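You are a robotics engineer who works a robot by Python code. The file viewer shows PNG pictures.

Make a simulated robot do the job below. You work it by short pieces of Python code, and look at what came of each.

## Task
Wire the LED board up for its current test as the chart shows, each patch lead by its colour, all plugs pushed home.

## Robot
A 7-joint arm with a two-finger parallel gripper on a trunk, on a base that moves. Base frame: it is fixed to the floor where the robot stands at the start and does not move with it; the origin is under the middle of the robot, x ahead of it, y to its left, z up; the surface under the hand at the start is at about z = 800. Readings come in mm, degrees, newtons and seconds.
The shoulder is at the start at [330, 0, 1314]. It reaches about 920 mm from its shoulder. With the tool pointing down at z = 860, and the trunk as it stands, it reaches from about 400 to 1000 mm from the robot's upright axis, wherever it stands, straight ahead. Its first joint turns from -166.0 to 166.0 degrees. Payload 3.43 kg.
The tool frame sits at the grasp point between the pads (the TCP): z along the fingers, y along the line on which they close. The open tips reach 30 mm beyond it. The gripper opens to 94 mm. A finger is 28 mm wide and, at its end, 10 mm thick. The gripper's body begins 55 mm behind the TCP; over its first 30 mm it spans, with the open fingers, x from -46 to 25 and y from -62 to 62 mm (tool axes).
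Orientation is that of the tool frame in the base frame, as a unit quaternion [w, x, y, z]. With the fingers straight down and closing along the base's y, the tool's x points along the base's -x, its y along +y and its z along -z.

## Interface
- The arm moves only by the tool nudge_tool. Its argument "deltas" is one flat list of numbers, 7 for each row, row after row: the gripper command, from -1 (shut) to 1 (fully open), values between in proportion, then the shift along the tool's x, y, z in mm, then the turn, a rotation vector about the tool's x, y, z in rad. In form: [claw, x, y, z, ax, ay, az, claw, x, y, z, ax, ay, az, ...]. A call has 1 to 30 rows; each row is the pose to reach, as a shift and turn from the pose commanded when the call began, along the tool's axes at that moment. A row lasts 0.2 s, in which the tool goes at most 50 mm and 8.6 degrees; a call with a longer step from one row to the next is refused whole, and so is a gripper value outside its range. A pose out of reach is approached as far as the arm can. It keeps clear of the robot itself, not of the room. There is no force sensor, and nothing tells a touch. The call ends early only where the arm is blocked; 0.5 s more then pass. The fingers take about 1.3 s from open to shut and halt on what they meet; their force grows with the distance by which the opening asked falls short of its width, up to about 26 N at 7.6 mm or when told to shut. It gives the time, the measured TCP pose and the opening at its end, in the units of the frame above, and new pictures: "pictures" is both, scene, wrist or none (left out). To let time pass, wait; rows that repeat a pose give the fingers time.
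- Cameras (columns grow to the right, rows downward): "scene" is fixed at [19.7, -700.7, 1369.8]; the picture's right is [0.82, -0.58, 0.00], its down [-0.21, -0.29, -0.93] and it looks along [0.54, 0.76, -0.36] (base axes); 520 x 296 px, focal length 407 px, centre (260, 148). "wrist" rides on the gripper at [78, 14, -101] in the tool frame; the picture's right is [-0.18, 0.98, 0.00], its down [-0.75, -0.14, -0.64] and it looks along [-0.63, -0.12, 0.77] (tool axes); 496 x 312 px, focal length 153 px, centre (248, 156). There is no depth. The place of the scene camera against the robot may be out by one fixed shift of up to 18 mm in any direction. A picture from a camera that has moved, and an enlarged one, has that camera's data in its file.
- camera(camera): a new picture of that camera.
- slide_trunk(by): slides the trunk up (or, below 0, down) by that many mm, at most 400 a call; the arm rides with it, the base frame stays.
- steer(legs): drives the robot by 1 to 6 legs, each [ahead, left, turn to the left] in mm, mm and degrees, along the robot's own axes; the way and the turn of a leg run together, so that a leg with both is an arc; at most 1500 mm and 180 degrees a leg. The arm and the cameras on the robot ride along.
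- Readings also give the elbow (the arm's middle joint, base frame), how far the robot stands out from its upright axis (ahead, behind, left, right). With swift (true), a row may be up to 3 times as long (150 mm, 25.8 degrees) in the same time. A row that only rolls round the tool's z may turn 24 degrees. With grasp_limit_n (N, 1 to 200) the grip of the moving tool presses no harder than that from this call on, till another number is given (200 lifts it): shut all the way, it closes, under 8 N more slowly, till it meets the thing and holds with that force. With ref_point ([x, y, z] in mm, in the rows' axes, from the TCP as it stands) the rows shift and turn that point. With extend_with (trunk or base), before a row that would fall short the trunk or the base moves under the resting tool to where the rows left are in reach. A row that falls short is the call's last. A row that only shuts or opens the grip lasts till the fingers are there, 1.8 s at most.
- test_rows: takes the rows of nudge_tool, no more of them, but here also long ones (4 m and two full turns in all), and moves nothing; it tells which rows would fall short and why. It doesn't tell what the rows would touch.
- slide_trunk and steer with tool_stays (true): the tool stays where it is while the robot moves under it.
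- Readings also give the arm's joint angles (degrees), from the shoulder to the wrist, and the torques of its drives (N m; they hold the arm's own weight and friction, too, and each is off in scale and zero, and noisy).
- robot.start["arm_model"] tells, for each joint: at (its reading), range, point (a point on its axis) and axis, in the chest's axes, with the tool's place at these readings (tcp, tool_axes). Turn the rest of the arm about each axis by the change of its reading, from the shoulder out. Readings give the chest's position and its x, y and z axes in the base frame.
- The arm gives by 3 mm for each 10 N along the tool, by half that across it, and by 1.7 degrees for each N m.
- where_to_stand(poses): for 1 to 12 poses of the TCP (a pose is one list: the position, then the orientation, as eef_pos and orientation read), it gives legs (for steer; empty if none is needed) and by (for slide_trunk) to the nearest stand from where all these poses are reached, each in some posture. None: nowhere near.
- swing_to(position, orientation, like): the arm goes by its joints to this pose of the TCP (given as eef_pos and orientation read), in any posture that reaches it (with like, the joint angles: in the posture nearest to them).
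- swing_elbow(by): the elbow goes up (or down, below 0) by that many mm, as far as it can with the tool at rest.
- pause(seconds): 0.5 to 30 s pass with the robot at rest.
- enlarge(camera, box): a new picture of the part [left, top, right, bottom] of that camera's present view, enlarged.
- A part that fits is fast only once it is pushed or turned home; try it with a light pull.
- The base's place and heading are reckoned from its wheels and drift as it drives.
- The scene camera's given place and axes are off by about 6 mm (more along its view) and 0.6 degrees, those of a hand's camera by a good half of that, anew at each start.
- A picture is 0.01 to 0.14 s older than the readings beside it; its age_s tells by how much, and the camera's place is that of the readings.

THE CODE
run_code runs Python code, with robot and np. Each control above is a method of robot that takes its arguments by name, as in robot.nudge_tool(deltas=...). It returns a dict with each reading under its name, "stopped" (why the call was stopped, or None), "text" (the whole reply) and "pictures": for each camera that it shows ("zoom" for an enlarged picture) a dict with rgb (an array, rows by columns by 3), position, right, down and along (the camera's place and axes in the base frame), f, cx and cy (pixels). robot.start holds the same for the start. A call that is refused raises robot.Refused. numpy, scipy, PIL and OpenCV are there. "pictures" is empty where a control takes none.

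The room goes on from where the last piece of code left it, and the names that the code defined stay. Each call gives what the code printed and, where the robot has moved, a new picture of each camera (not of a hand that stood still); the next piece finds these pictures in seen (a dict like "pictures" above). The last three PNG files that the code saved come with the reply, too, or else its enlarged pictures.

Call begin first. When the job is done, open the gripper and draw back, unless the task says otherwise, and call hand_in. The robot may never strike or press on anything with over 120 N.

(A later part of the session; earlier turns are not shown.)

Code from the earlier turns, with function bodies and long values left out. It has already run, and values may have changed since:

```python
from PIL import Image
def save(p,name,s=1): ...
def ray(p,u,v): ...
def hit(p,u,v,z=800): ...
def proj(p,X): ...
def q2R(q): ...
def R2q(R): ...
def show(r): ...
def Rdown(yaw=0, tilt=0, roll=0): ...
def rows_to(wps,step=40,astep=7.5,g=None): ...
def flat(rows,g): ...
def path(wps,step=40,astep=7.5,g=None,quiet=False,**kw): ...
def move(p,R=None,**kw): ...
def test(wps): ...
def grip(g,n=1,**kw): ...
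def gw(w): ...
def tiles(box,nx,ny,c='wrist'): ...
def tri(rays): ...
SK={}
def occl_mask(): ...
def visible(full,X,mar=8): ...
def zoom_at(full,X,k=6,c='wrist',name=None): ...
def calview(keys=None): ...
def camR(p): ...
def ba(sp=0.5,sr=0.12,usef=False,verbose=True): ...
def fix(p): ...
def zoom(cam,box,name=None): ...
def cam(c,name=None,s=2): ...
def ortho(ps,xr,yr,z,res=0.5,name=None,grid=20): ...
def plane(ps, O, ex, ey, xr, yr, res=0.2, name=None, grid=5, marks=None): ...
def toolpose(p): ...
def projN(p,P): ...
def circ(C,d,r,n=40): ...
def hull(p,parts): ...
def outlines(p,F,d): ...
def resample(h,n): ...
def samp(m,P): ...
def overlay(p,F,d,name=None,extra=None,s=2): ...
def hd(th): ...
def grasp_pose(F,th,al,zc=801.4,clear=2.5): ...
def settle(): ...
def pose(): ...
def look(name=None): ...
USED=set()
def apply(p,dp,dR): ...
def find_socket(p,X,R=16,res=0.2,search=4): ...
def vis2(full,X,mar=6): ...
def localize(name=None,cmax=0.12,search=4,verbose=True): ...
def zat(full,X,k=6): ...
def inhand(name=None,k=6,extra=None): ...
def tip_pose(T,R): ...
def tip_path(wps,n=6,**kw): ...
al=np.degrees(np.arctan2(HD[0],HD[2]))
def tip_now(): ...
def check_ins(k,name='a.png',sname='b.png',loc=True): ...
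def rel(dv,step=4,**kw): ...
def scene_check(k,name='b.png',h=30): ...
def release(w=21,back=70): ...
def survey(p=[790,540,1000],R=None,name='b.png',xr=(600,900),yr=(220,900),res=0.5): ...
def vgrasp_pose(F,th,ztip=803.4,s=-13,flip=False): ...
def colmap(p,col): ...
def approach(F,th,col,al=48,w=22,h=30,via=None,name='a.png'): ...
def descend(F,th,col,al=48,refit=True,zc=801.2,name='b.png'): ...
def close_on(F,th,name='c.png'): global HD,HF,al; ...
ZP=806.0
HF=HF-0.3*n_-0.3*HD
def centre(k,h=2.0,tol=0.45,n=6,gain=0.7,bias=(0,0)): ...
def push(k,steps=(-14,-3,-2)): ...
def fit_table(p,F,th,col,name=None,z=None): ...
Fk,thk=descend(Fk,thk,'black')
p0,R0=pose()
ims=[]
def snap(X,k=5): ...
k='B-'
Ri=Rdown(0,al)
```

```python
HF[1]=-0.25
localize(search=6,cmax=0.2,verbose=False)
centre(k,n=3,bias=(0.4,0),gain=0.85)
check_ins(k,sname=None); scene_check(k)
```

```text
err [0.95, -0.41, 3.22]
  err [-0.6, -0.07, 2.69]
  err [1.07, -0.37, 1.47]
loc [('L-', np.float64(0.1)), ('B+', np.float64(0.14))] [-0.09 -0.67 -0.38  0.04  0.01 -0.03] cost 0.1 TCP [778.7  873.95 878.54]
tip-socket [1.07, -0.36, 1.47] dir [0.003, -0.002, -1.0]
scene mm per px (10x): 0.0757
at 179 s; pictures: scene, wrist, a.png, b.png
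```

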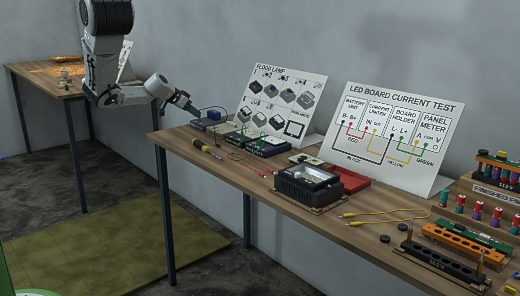

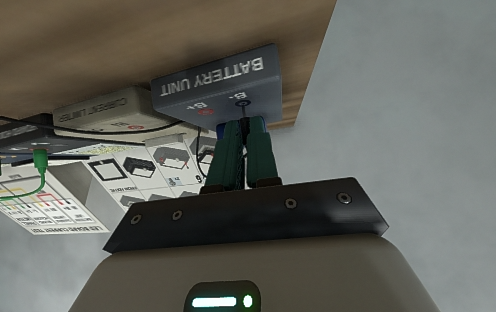

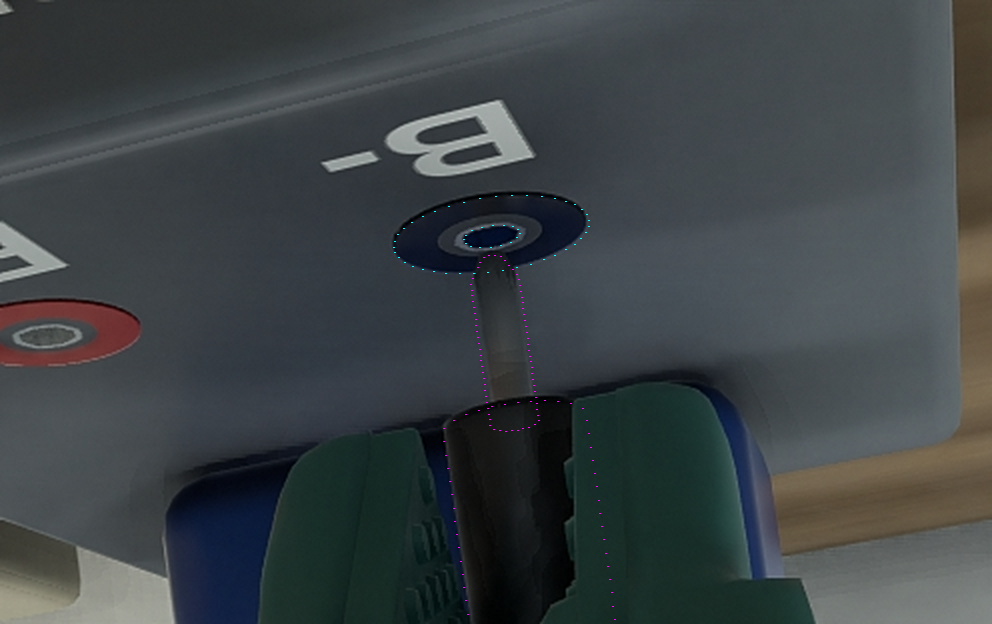

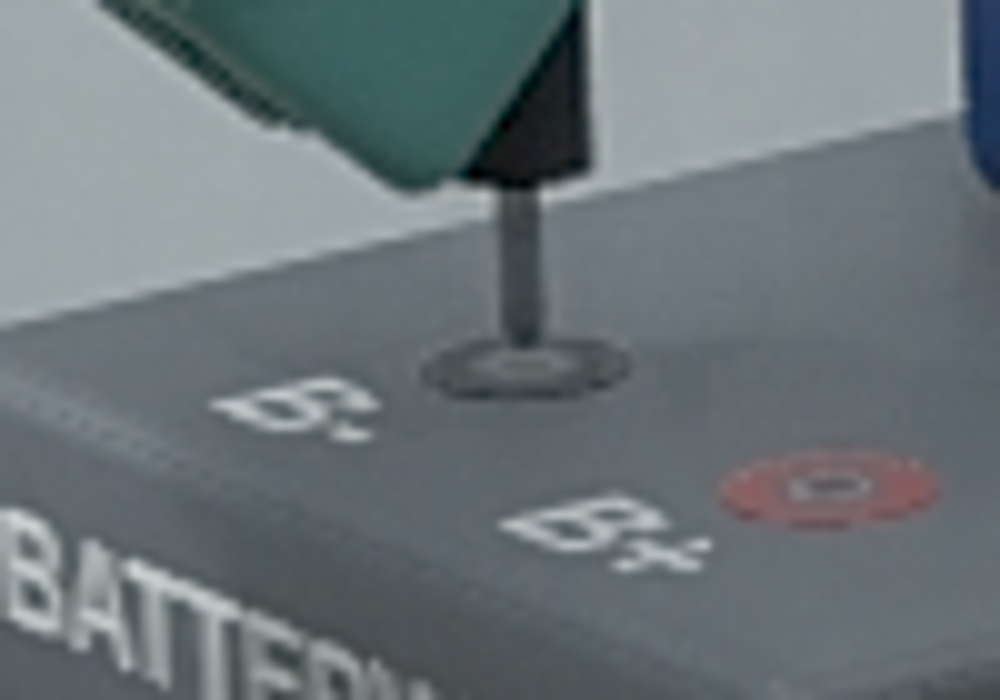

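```python
r=rel([-0.1,0.15,-7.5],step=2); print(r['joint torques'])
check_ins(k,sname=None); scene_check(k)
```

```text
[-0.09, 12.9, -6.37, 4.63, -0.62, 0.25, 0.2]
loc [('B+', np.float64(0.13))] [-0.91  0.94 -0.46  0.02  0.04  0.02] cost 0.4 TCP [778.32 874.56 872.81]
tip-socket [0.9, 0.06, -4.13] dir [0.007, -0.006, -1.0]
scene mm per px (10x): 0.0757
at 180 s; pictures: scene, wrist, a.png, b.png
```

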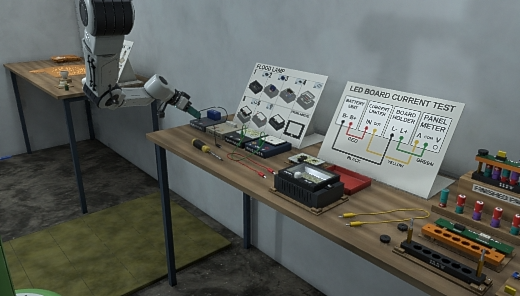

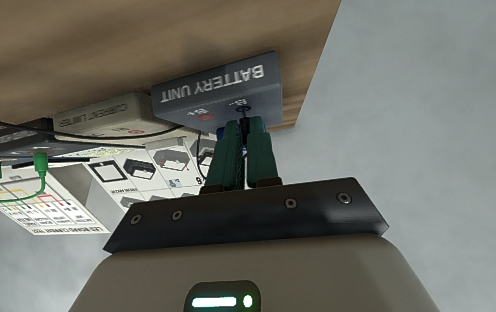

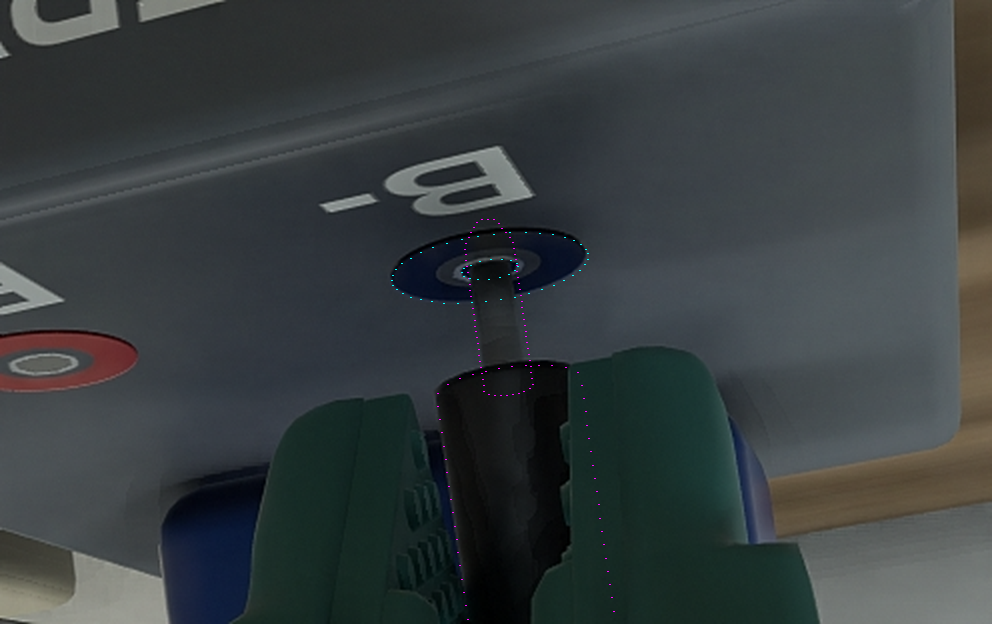

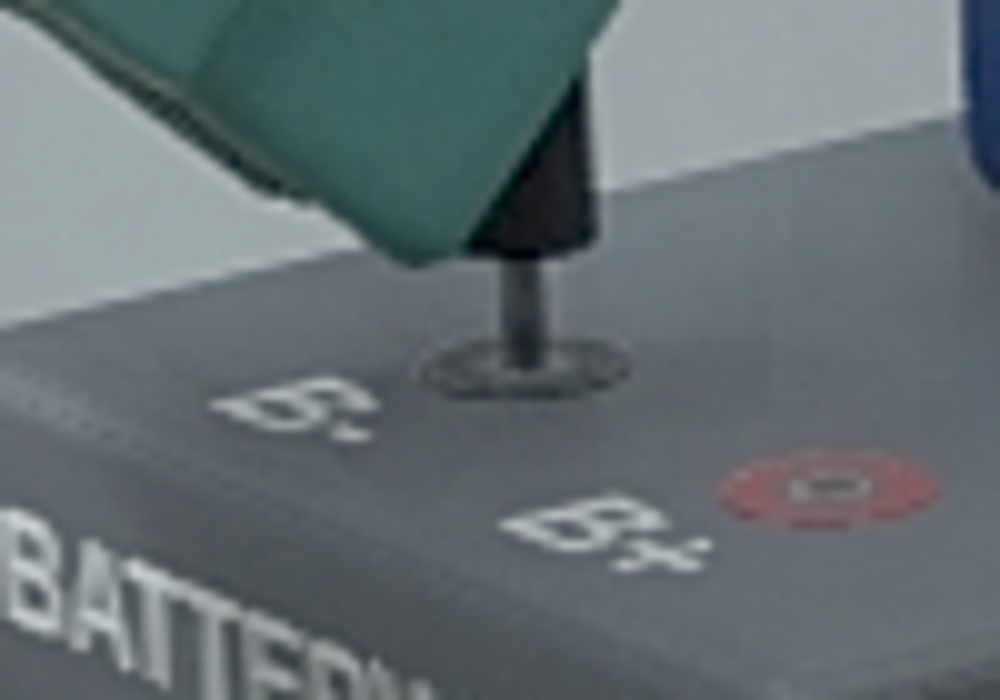

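```python
push(k,(-13,-3))
check_ins(k,sname=None); scene_check(k)
```

```text
push -13 tip [0.91, -0.05, -13.92] [-0.95, 10.9, -3.56, 2.46, 0.21, -0.01, 0.22] None
push -3 tip [1.41, -0.16, -13.96] [-1.29, 9.81, -1.66, 0.68, 1.05, -0.43, 0.09] None
loc [('B+', np.float64(0.18))] [-0.55 -0.08  0.09 -0.    0.   -0.01] cost 0.0 TCP [778.05 874.18 862.52]
tip-socket [1.41, -0.16, -13.96] dir [0.024, -0.001, -1.0]
scene mm per px (10x): 0.0757
at 183 s; pictures: scene, wrist, a.png, b.png
```

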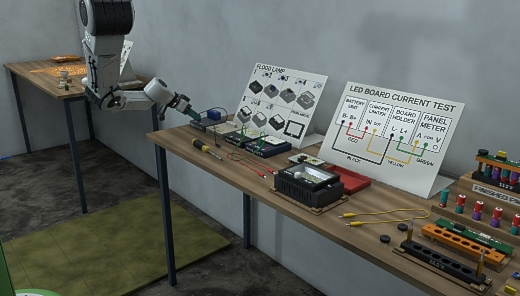

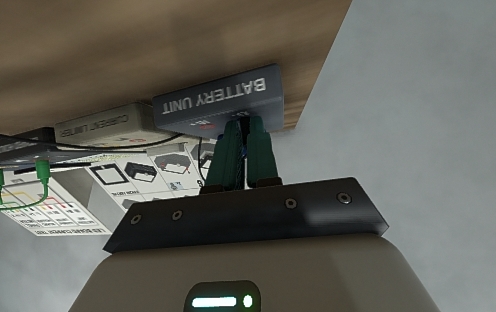

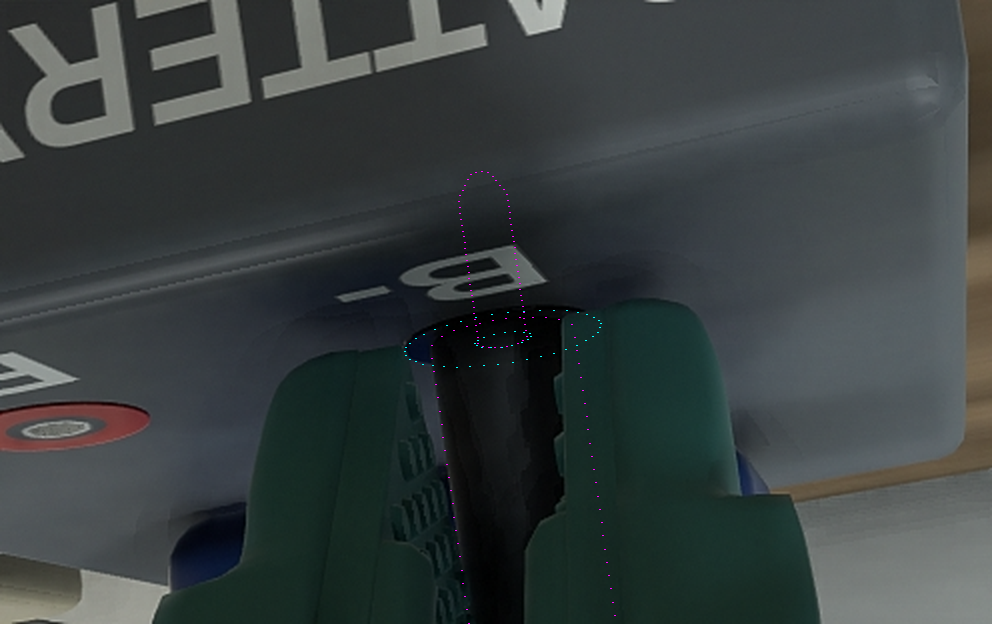

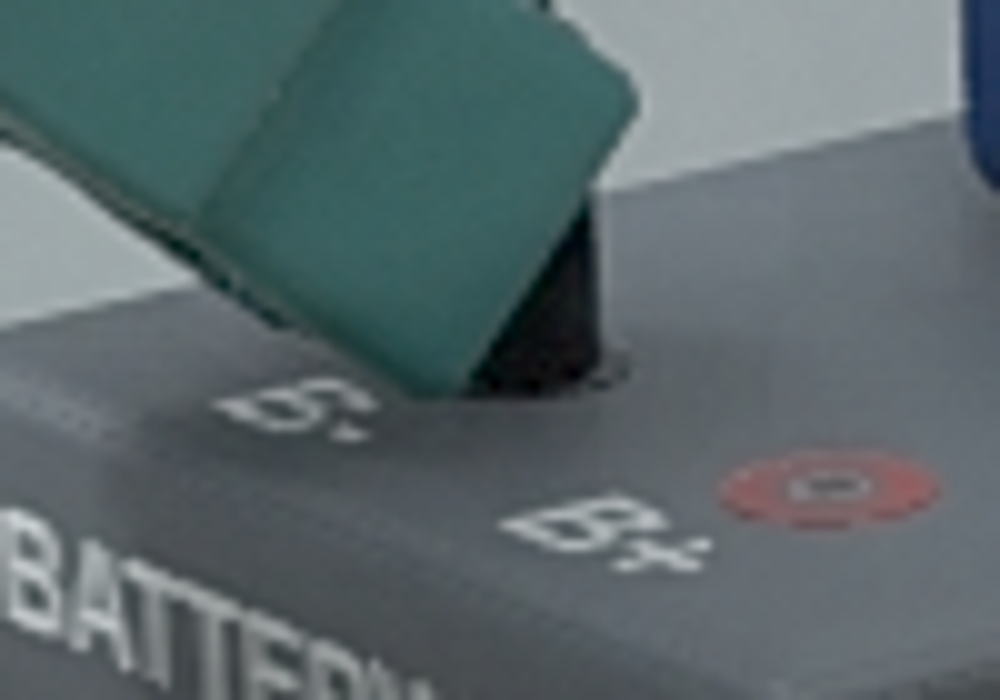

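```python
rel([0,0,6],step=2); release(); USED.add('B-')
full=look(); z=zoom_at(full,SK[k]+[0,0,18],5,name='a.png')
p0,R0=pose(); move(p0-R0[:,2]*40+[0,0,60],None,step=15,quiet=True)
T=survey([800,700,1020],Rdown(15,-5),xr=(620,940),yr=(400,960),res=0.42)
zoom_at(cam('scene'),[780,700,840],4,'scene','c.png');
```

```text
width 21.3 None
t 189.3 pos [799.8, 701.0, 1022.3] q [-0.044, -0.13, 0.99, -0.007] w 93.7 stop None
   J [-69.8, 72.5, 79.3, 72.2, -71.5, -99.3, -15.2] elb [487.0, 735.5, 1211.2] base [0.8, 412.0, 0.3] chest [331.4, 414.0, 1317.0]
at 189 s; pictures: scene, wrist, a.png, b.png, c.png
```

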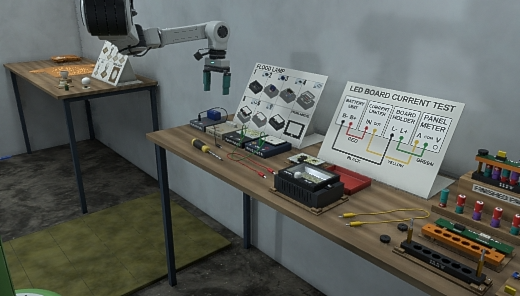

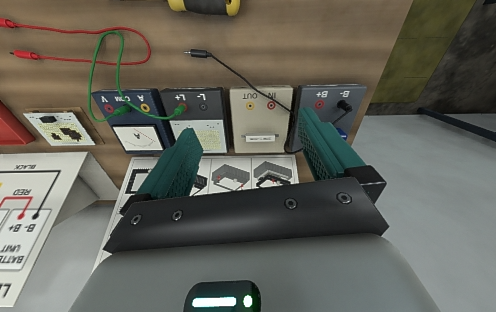

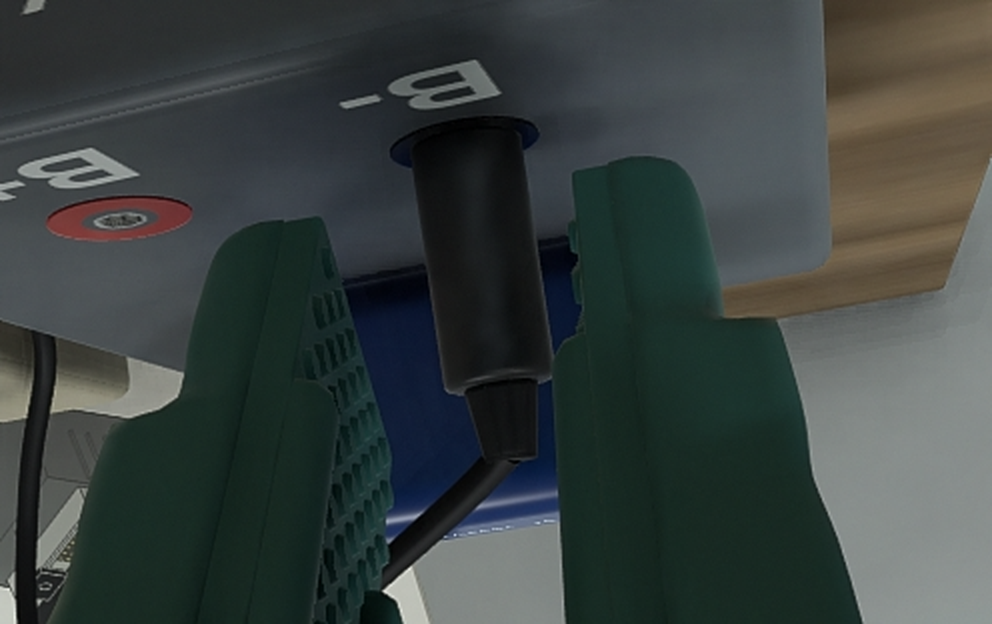

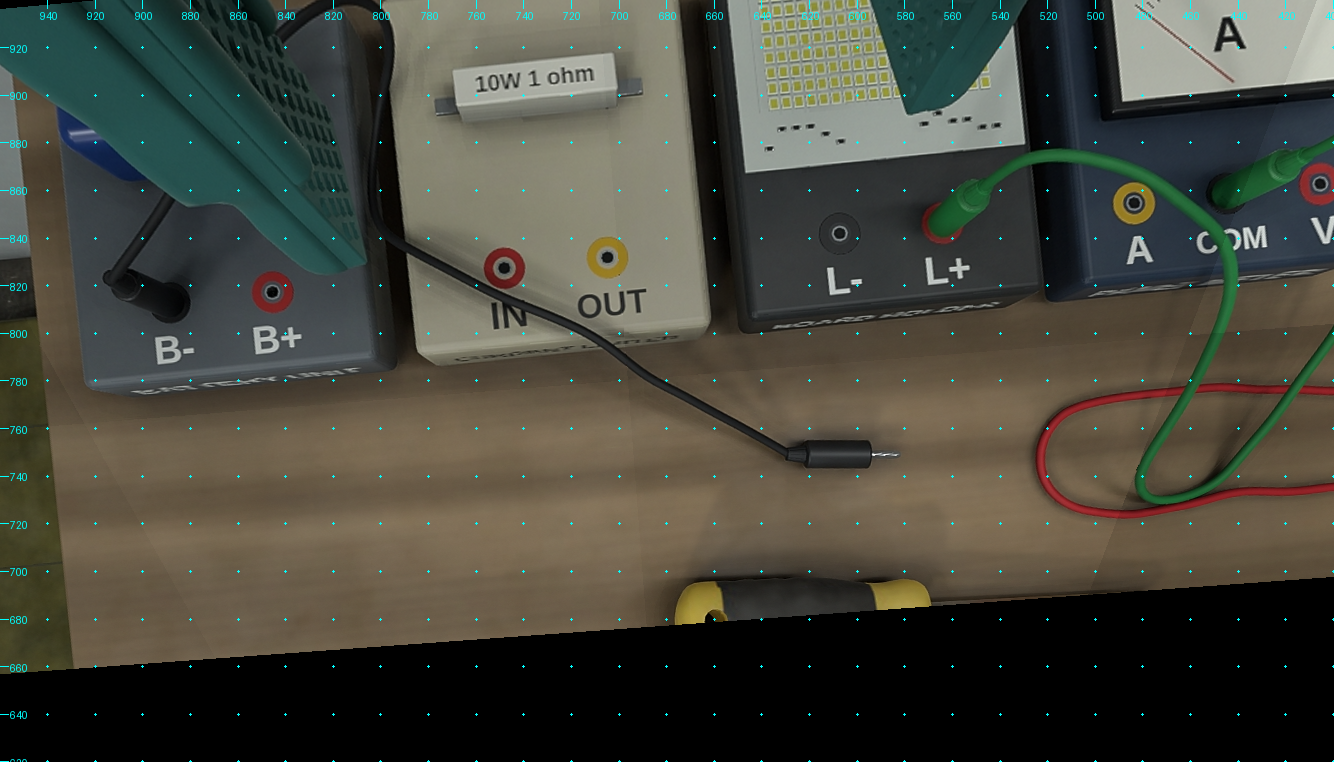

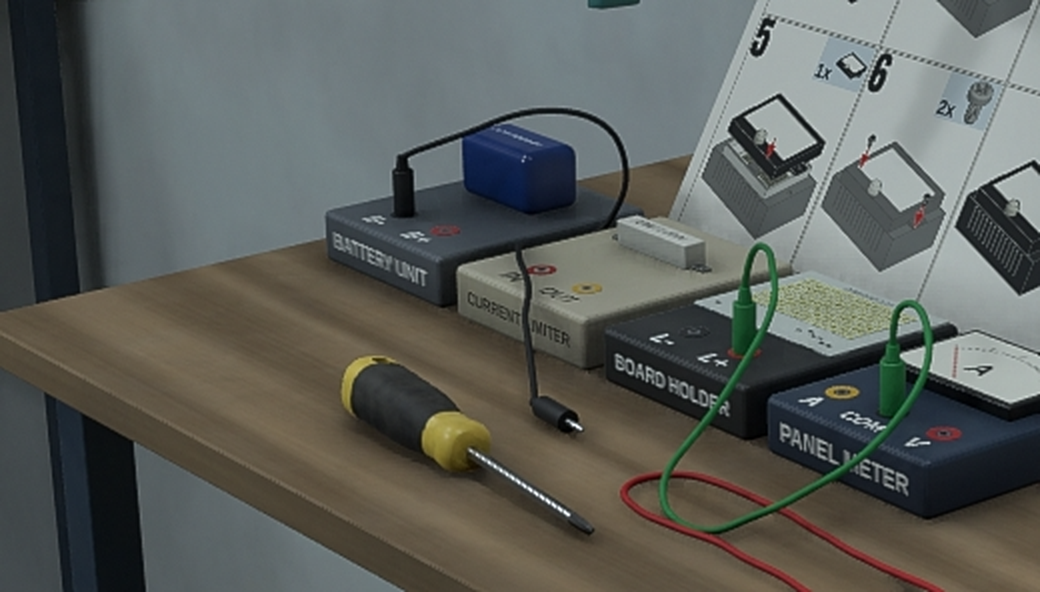

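```python
Fk=np.array([749.3,595.5,ZP]); thk=-90
Fk,thk=approach(Fk,thk,'black',w=26,via=[([770,650,980],Rdown(60,-20))])
Fk,thk=descend(Fk,thk,'black',refit=False)
```

```text
t 192.5 pos [746.9, 628.3, 862.5] q [-0.257, -0.658, 0.661, -0.254] w 26.2 stop None
   J [-74.5, 45.6, 70.7, 55.4, -82.2, -95.7, -65.7] elb [438.8, 669.1, 1066.0] base [0.9, 412.0, 0.3] chest [330.8, 412.4, 1318.3]
loc [('A', np.float64(0.01)), ('L-', np.float64(0.03))] [ 0.79 -1.17 -0.14 -0.03 -0.03  0.19] cost 1.9 TCP [747.53 629.42 861.87]
plug F [747.74, 596.84, 806.0] heading -90.1 score 0.37
loc [('A', np.float64(0.02)), ('L-', np.float64(0.03))] [-0.12  0.55  1.4  -0.11 -0.07  0.11] cost 2.3 TCP [748.16 628.83 837.15]
loc [('A', np.float64(0.02)), ('L-', np.float64(0.03))] [-0.36 -0.71  1.04 -0.05  0.    0.13] cost 1.1 TCP [747.6  629.5  834.17]
left to go [0.22, 0.31, -1.3] corner [747.7 619.9 802.5]
at 194 s; pictures: scene, wrist, a.png, b.png
```

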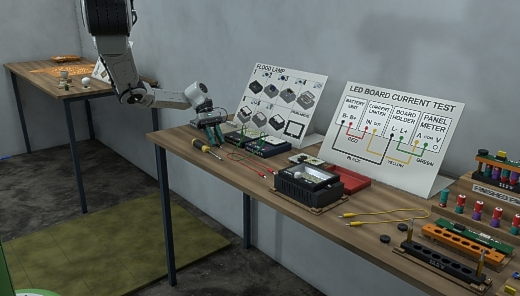

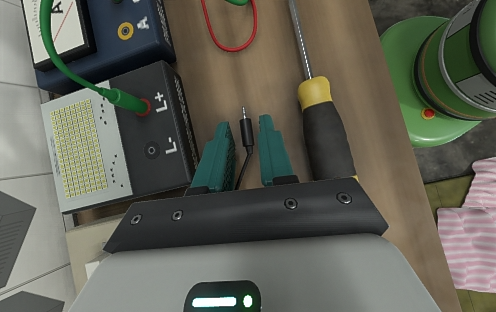

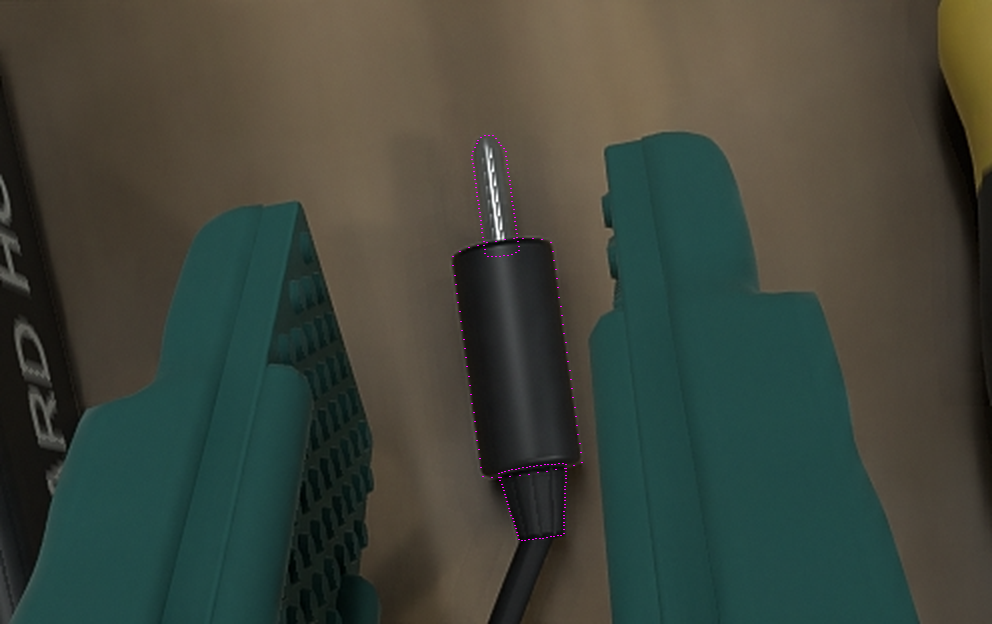

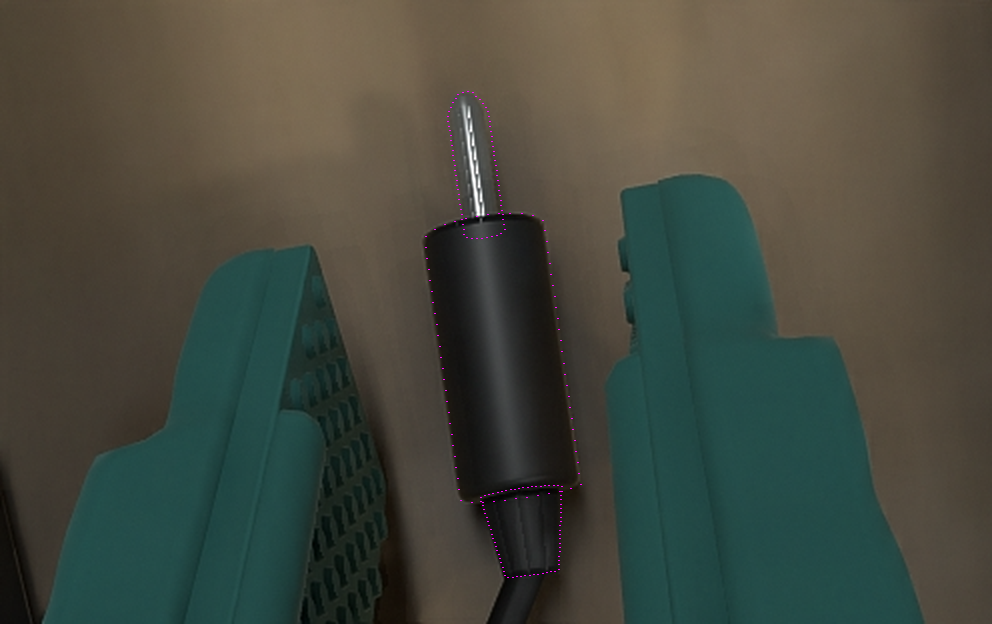

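```python
rel([0.2,0.2,-1.2]); localize(); close_on(Fk,thk,'a.png')
p0,R0=pose()
r=move(p0+[0,0,60],None,step=12,quiet=True)
k='L-'; Ri=Rdown(6,al)
r=tip_path([([770,610,925],Rdown(50,-15)),([810,605,940],Rdown(10,20)),([870,600,935],Ri)],step=18,astep=7)
zoom_at(cam('scene'),[830,700,870],4,'scene','c.png');
```

```text
loc [('A', np.float64(0.02)), ('L-', np.float64(0.04))] [ 0.8  -0.32  0.49 -0.05 -0.05  0.02] cost 0.7 TCP [748.09 630.54 832.5 ]
width 10.5 None
loc [('A', np.float64(0.02)), ('L-', np.float64(0.04))] [ 0.11 -0.67 -0.36 -0.01 -0.01 -0.03] cost 0.1 TCP [748.46 630.8  831.96]
HF [7.66, 0.55, 42.05] [0.74, -0.0, 0.673]
t 203.1 pos [845.3, 598.6, 984.3] q [0.405, -0.048, 0.913, 0.024] w 10.4 stop None
   J [-86.1, 55.9, 90.2, 108.2, -34.8, -57.1, -30.1] elb [390.5, 717.4, 1107.0] base [0.8, 412.0, 0.3] chest [330.4, 414.3, 1316.1]
at 203 s; pictures: scene, wrist, a.png, c.png
```

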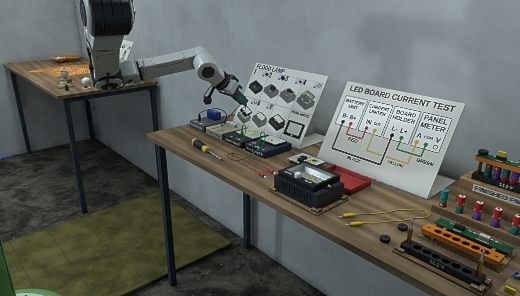

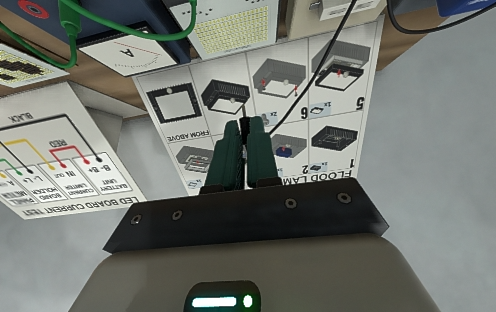

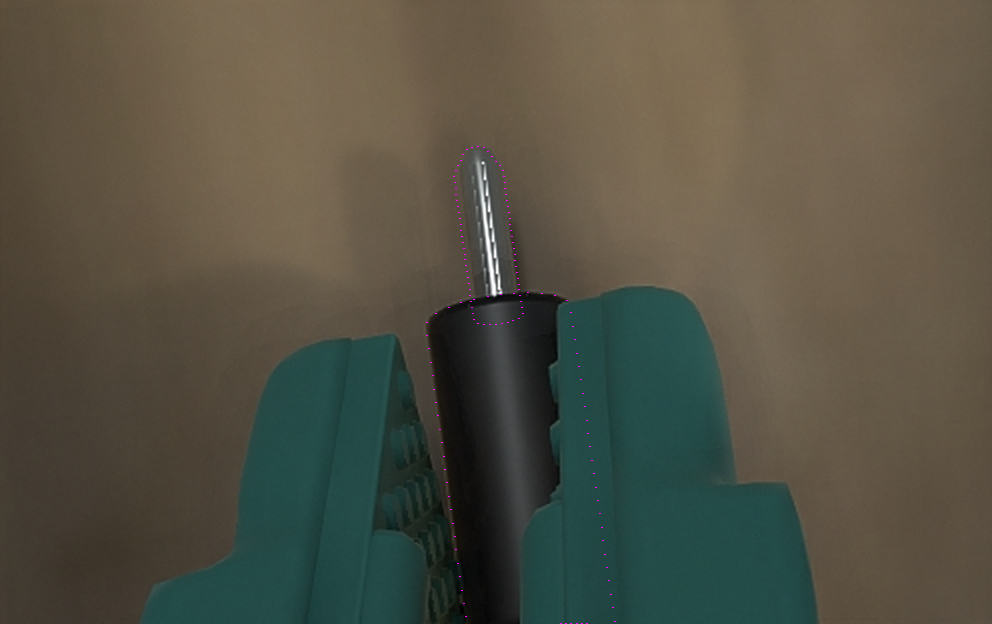

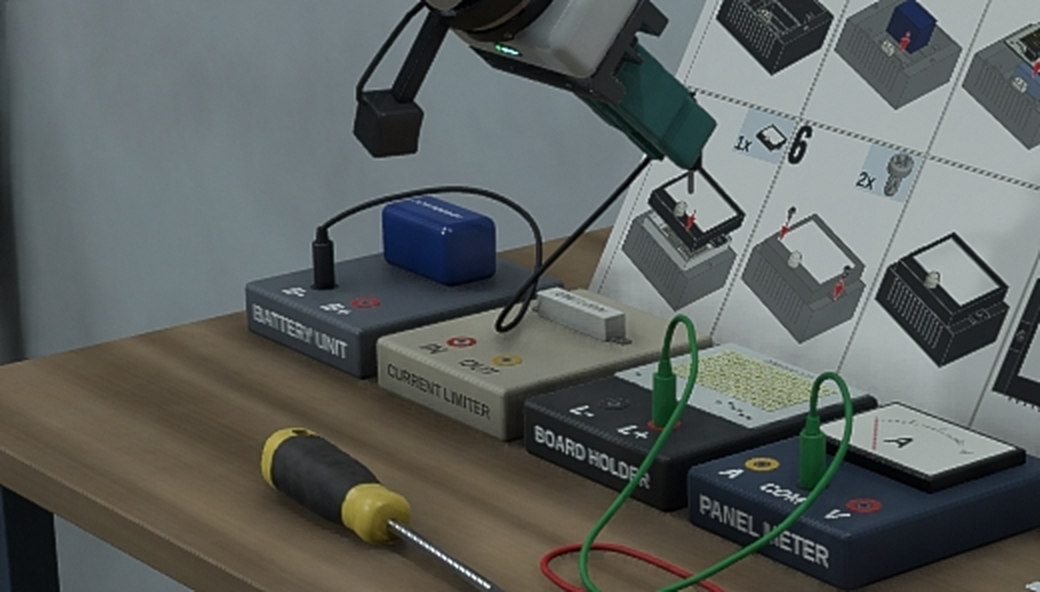

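```python
r=tip_path([([895,550,935],Ri)],step=10,quiet=True)
a1=snap([830,700,870],4)
r=tip_path([([890,600,900],Ri),([860,616,875],Ri)],step=10,quiet=True)
a2=snap([830,700,870],4)
Image.fromarray(np.vstack([a1,a2])).resize((780,888),Image.LANCZOS).save('c.png')
HF[1]=0
r=tip_path([(SK[k]+[0,0,30],Ri),(SK[k]+[0,0,10],Ri)],step=10)
check_ins(k,sname=None); zoom_at(cam('scene'),[830,700,860],5,'scene','b.png');
```

```text
t 208.9 pos [806.5, 613.9, 890.4] q [0.402, -0.05, 0.914, 0.021] w 10.4 stop None
   J [-95.1, 51.0, 101.6, 103.1, -30.3, -45.1, -26.6] elb [346.8, 699.1, 1079.3] base [0.8, 412.0, 0.3] chest [330.2, 413.4, 1317.0]
loc [('A', np.float64(0.05)), ('L-', np.float64(0.07)), ('IN', np.float64(0.13)), ('OUT', np.float64(0.19)), ('V', np.float64(0.11))] [ 0.49 -0.87  0.43  0.02 -0.01 -0.03] cost 2.8 TCP [806.66 614.42 890.13]
tip-socket [0.56, 1.62, 12.15] dir [-0.003, 0.001, -1.0]
at 209 s; pictures: scene, wrist, c.png, a.png, b.png
```

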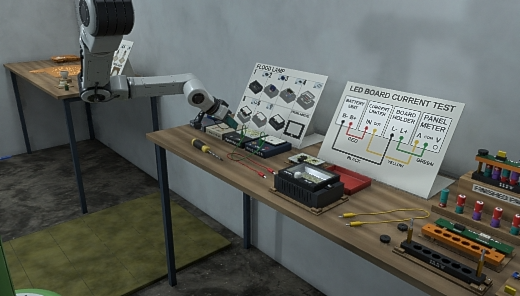

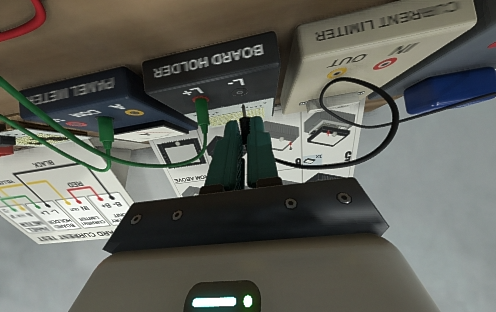

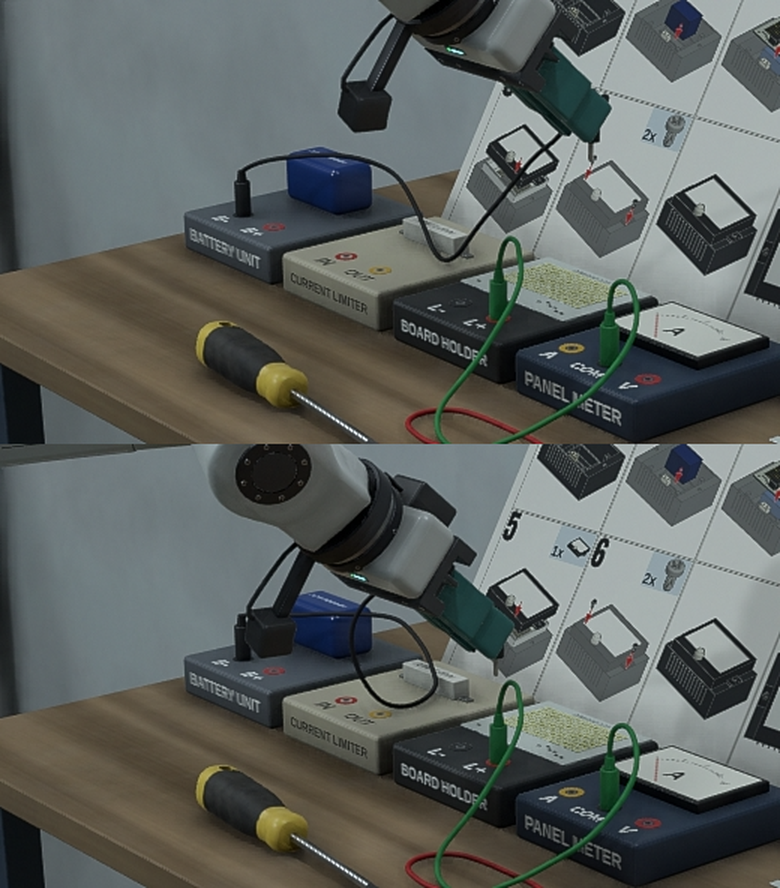

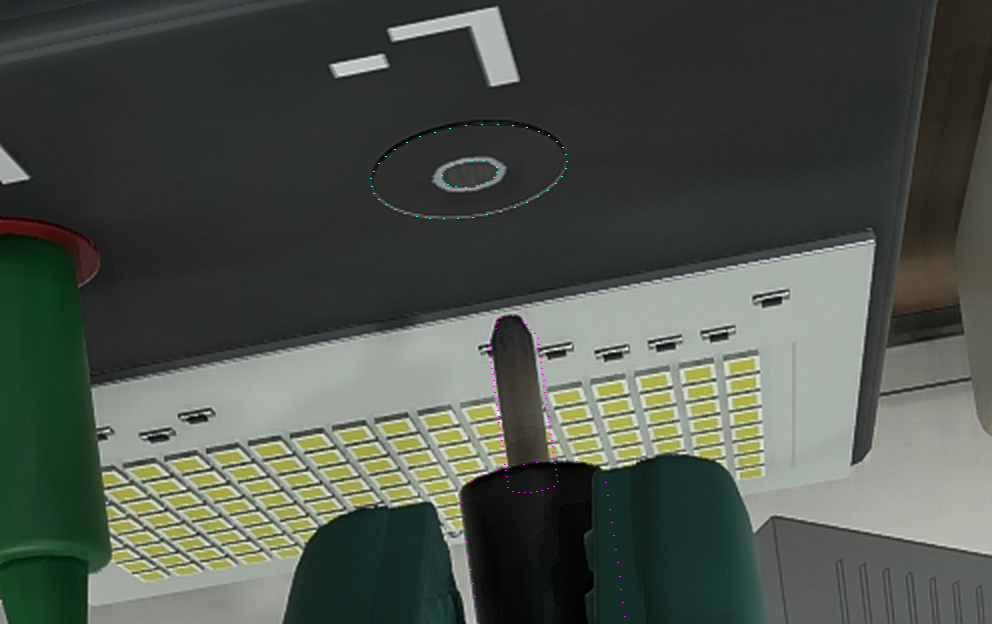

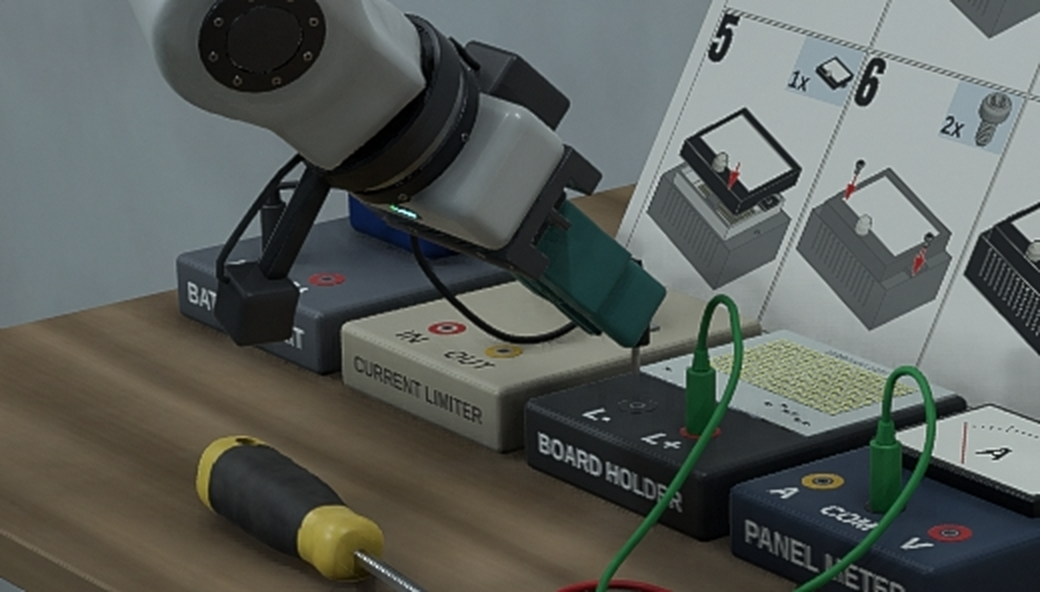

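```python
centre(k,n=3,gain=0.85)
check_ins(k,sname=None); scene_check(k)
```

```text
err [0.41, -0.48, 3.39]
  err [-0.34, 0.23, 2.94]
loc [('A', np.float64(0.06)), ('L-', np.float64(0.1)), ('IN', np.float64(0.16)), ('V', np.float64(0.16))] [-0.11  0.15  0.14  0.1   0.04  0.1 ] cost 2.8 TCP [805.76 613.02 880.93]
tip-socket [-0.34, 0.23, 2.94] dir [-0.003, 0.001, -1.0]
scene mm per px (10x): 0.068
at 210 s; pictures: scene, wrist, a.png, b.png
```

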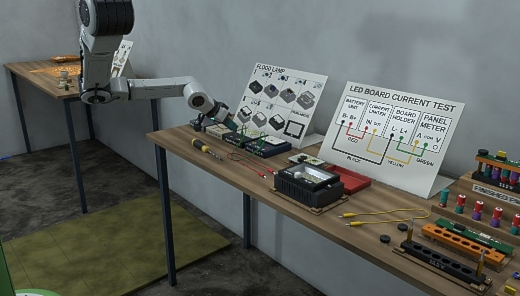

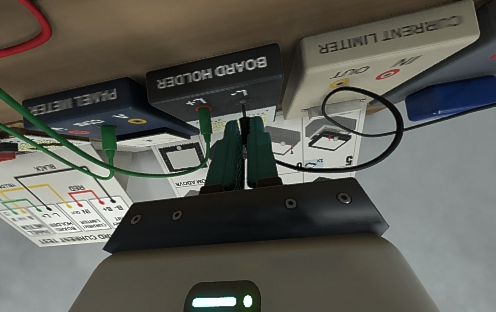

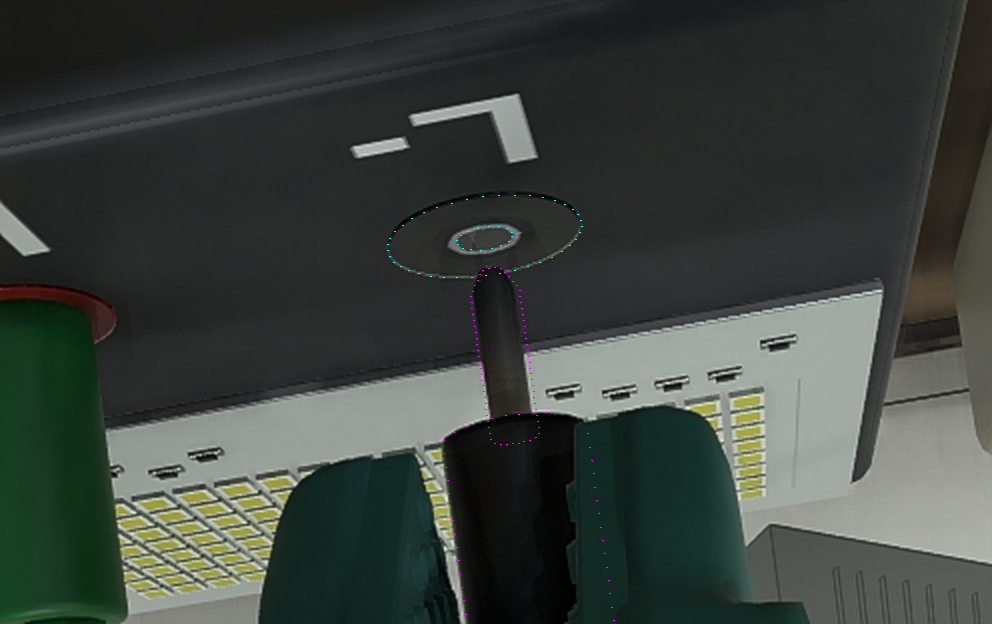

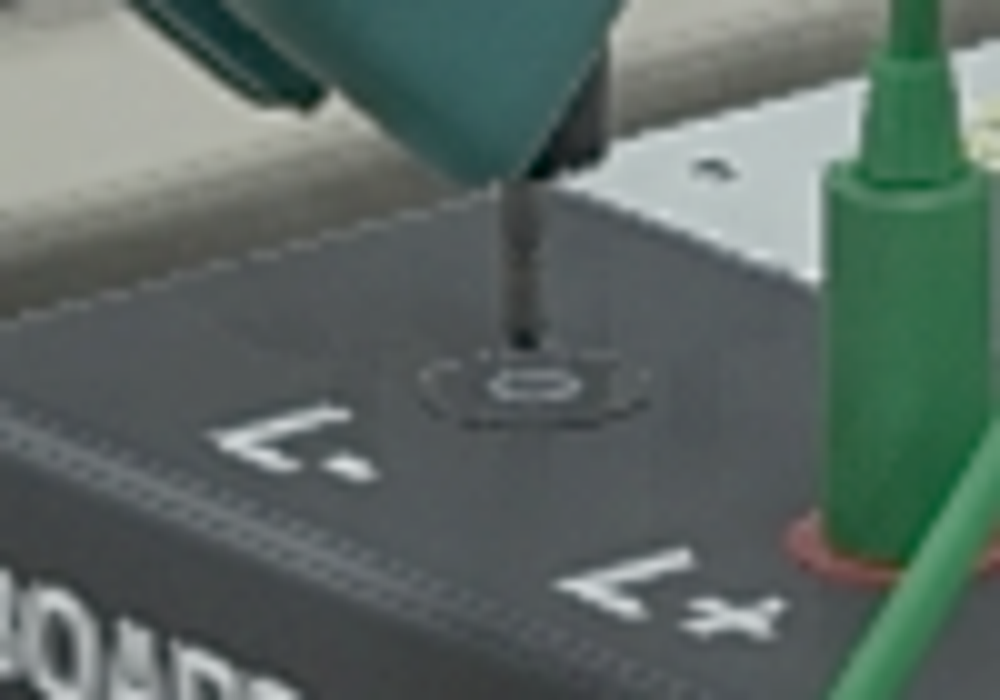

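```python
p0,R0=pose(); r=path([(p0+[0.55,-0.15,-1.5],None),(p0+[0.55,-0.15,-9],None)],step=2,quiet=True); print(r['joint torques'])
check_ins(k,sname=None); scene_check(k)
```

```text
[-0.15, 9.18, -7.77, 5.03, -0.6, 0.36, 0.22]
loc [('A', np.float64(0.06)), ('IN', np.float64(0.2)), ('V', np.float64(0.14))] [-1.05  0.6   0.87  0.02 -0.04  0.06] cost 1.1 TCP [806.83 612.85 872.29]
tip-socket [0.82, 0.12, -5.64] dir [-0.001, 0.002, -1.0]
scene mm per px (10x): 0.068
at 212 s; pictures: scene, wrist, a.png, b.png
```

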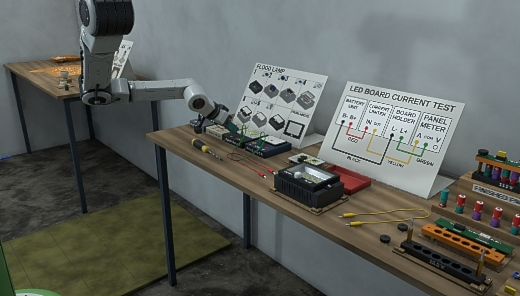

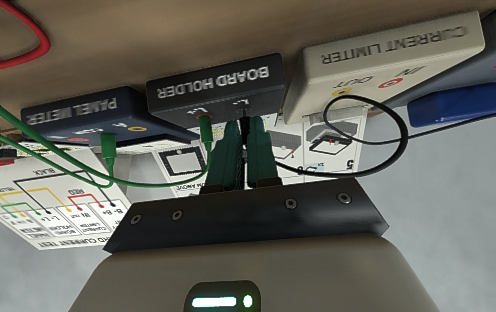

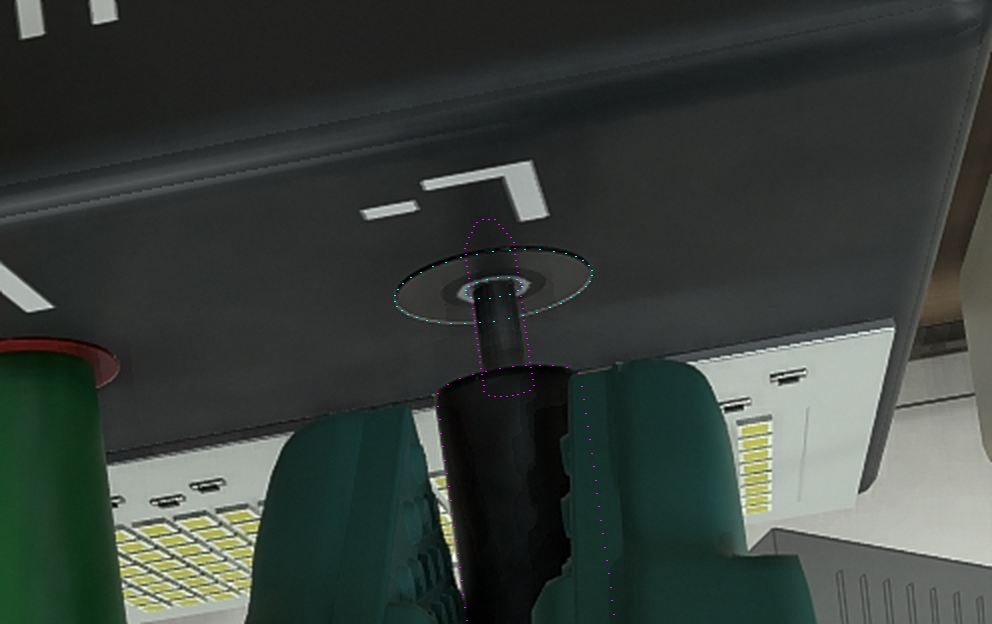

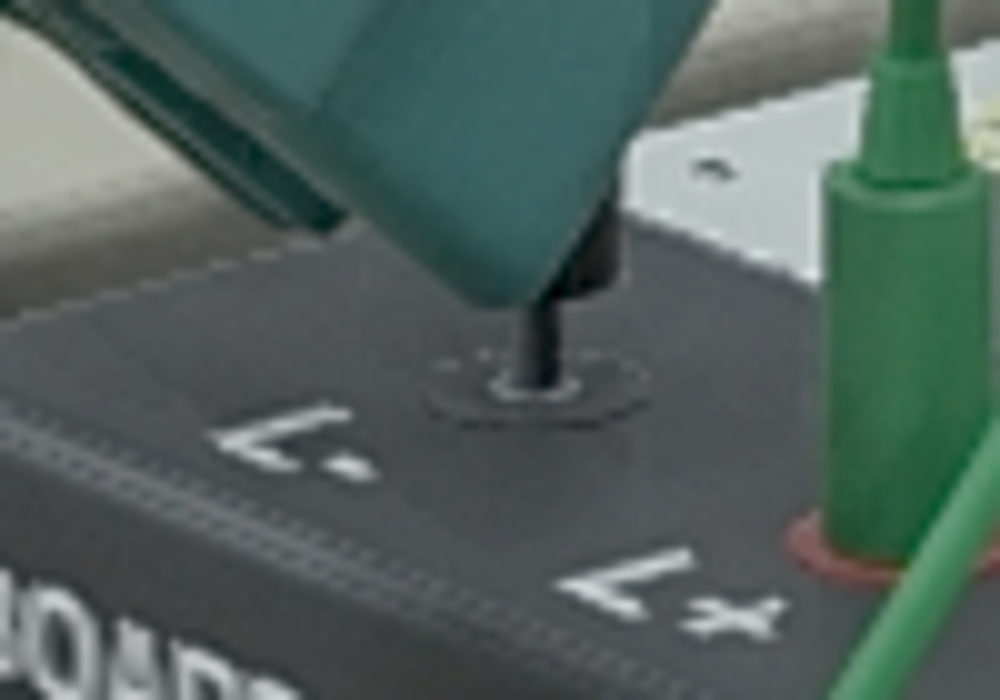

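```python
push(k,(-12.5,-3))
check_ins(k,sname=None); scene_check(k)
```

```text
push -12.5 tip [1.25, 0.17, -14.03] [0.52, 8.17, -3.84, 2.17, -0.45, -0.94, 0.21] None
push -3 tip [1.4, 0.28, -13.93] [-0.74, 7.27, -1.35, 0.57, -0.25, -2.08, 0.0] None
loc [('A', np.float64(0.1))] [ 0.43  0.69 -1.7   0.03  0.03  0.04] cost 0.5 TCP [806.5  613.01 863.61]
tip-socket [1.49, 0.26, -13.77] dir [0.02, 0.003, -1.0]
scene mm per px (10x): 0.068
at 214 s; pictures: scene, wrist, a.png, b.png
```

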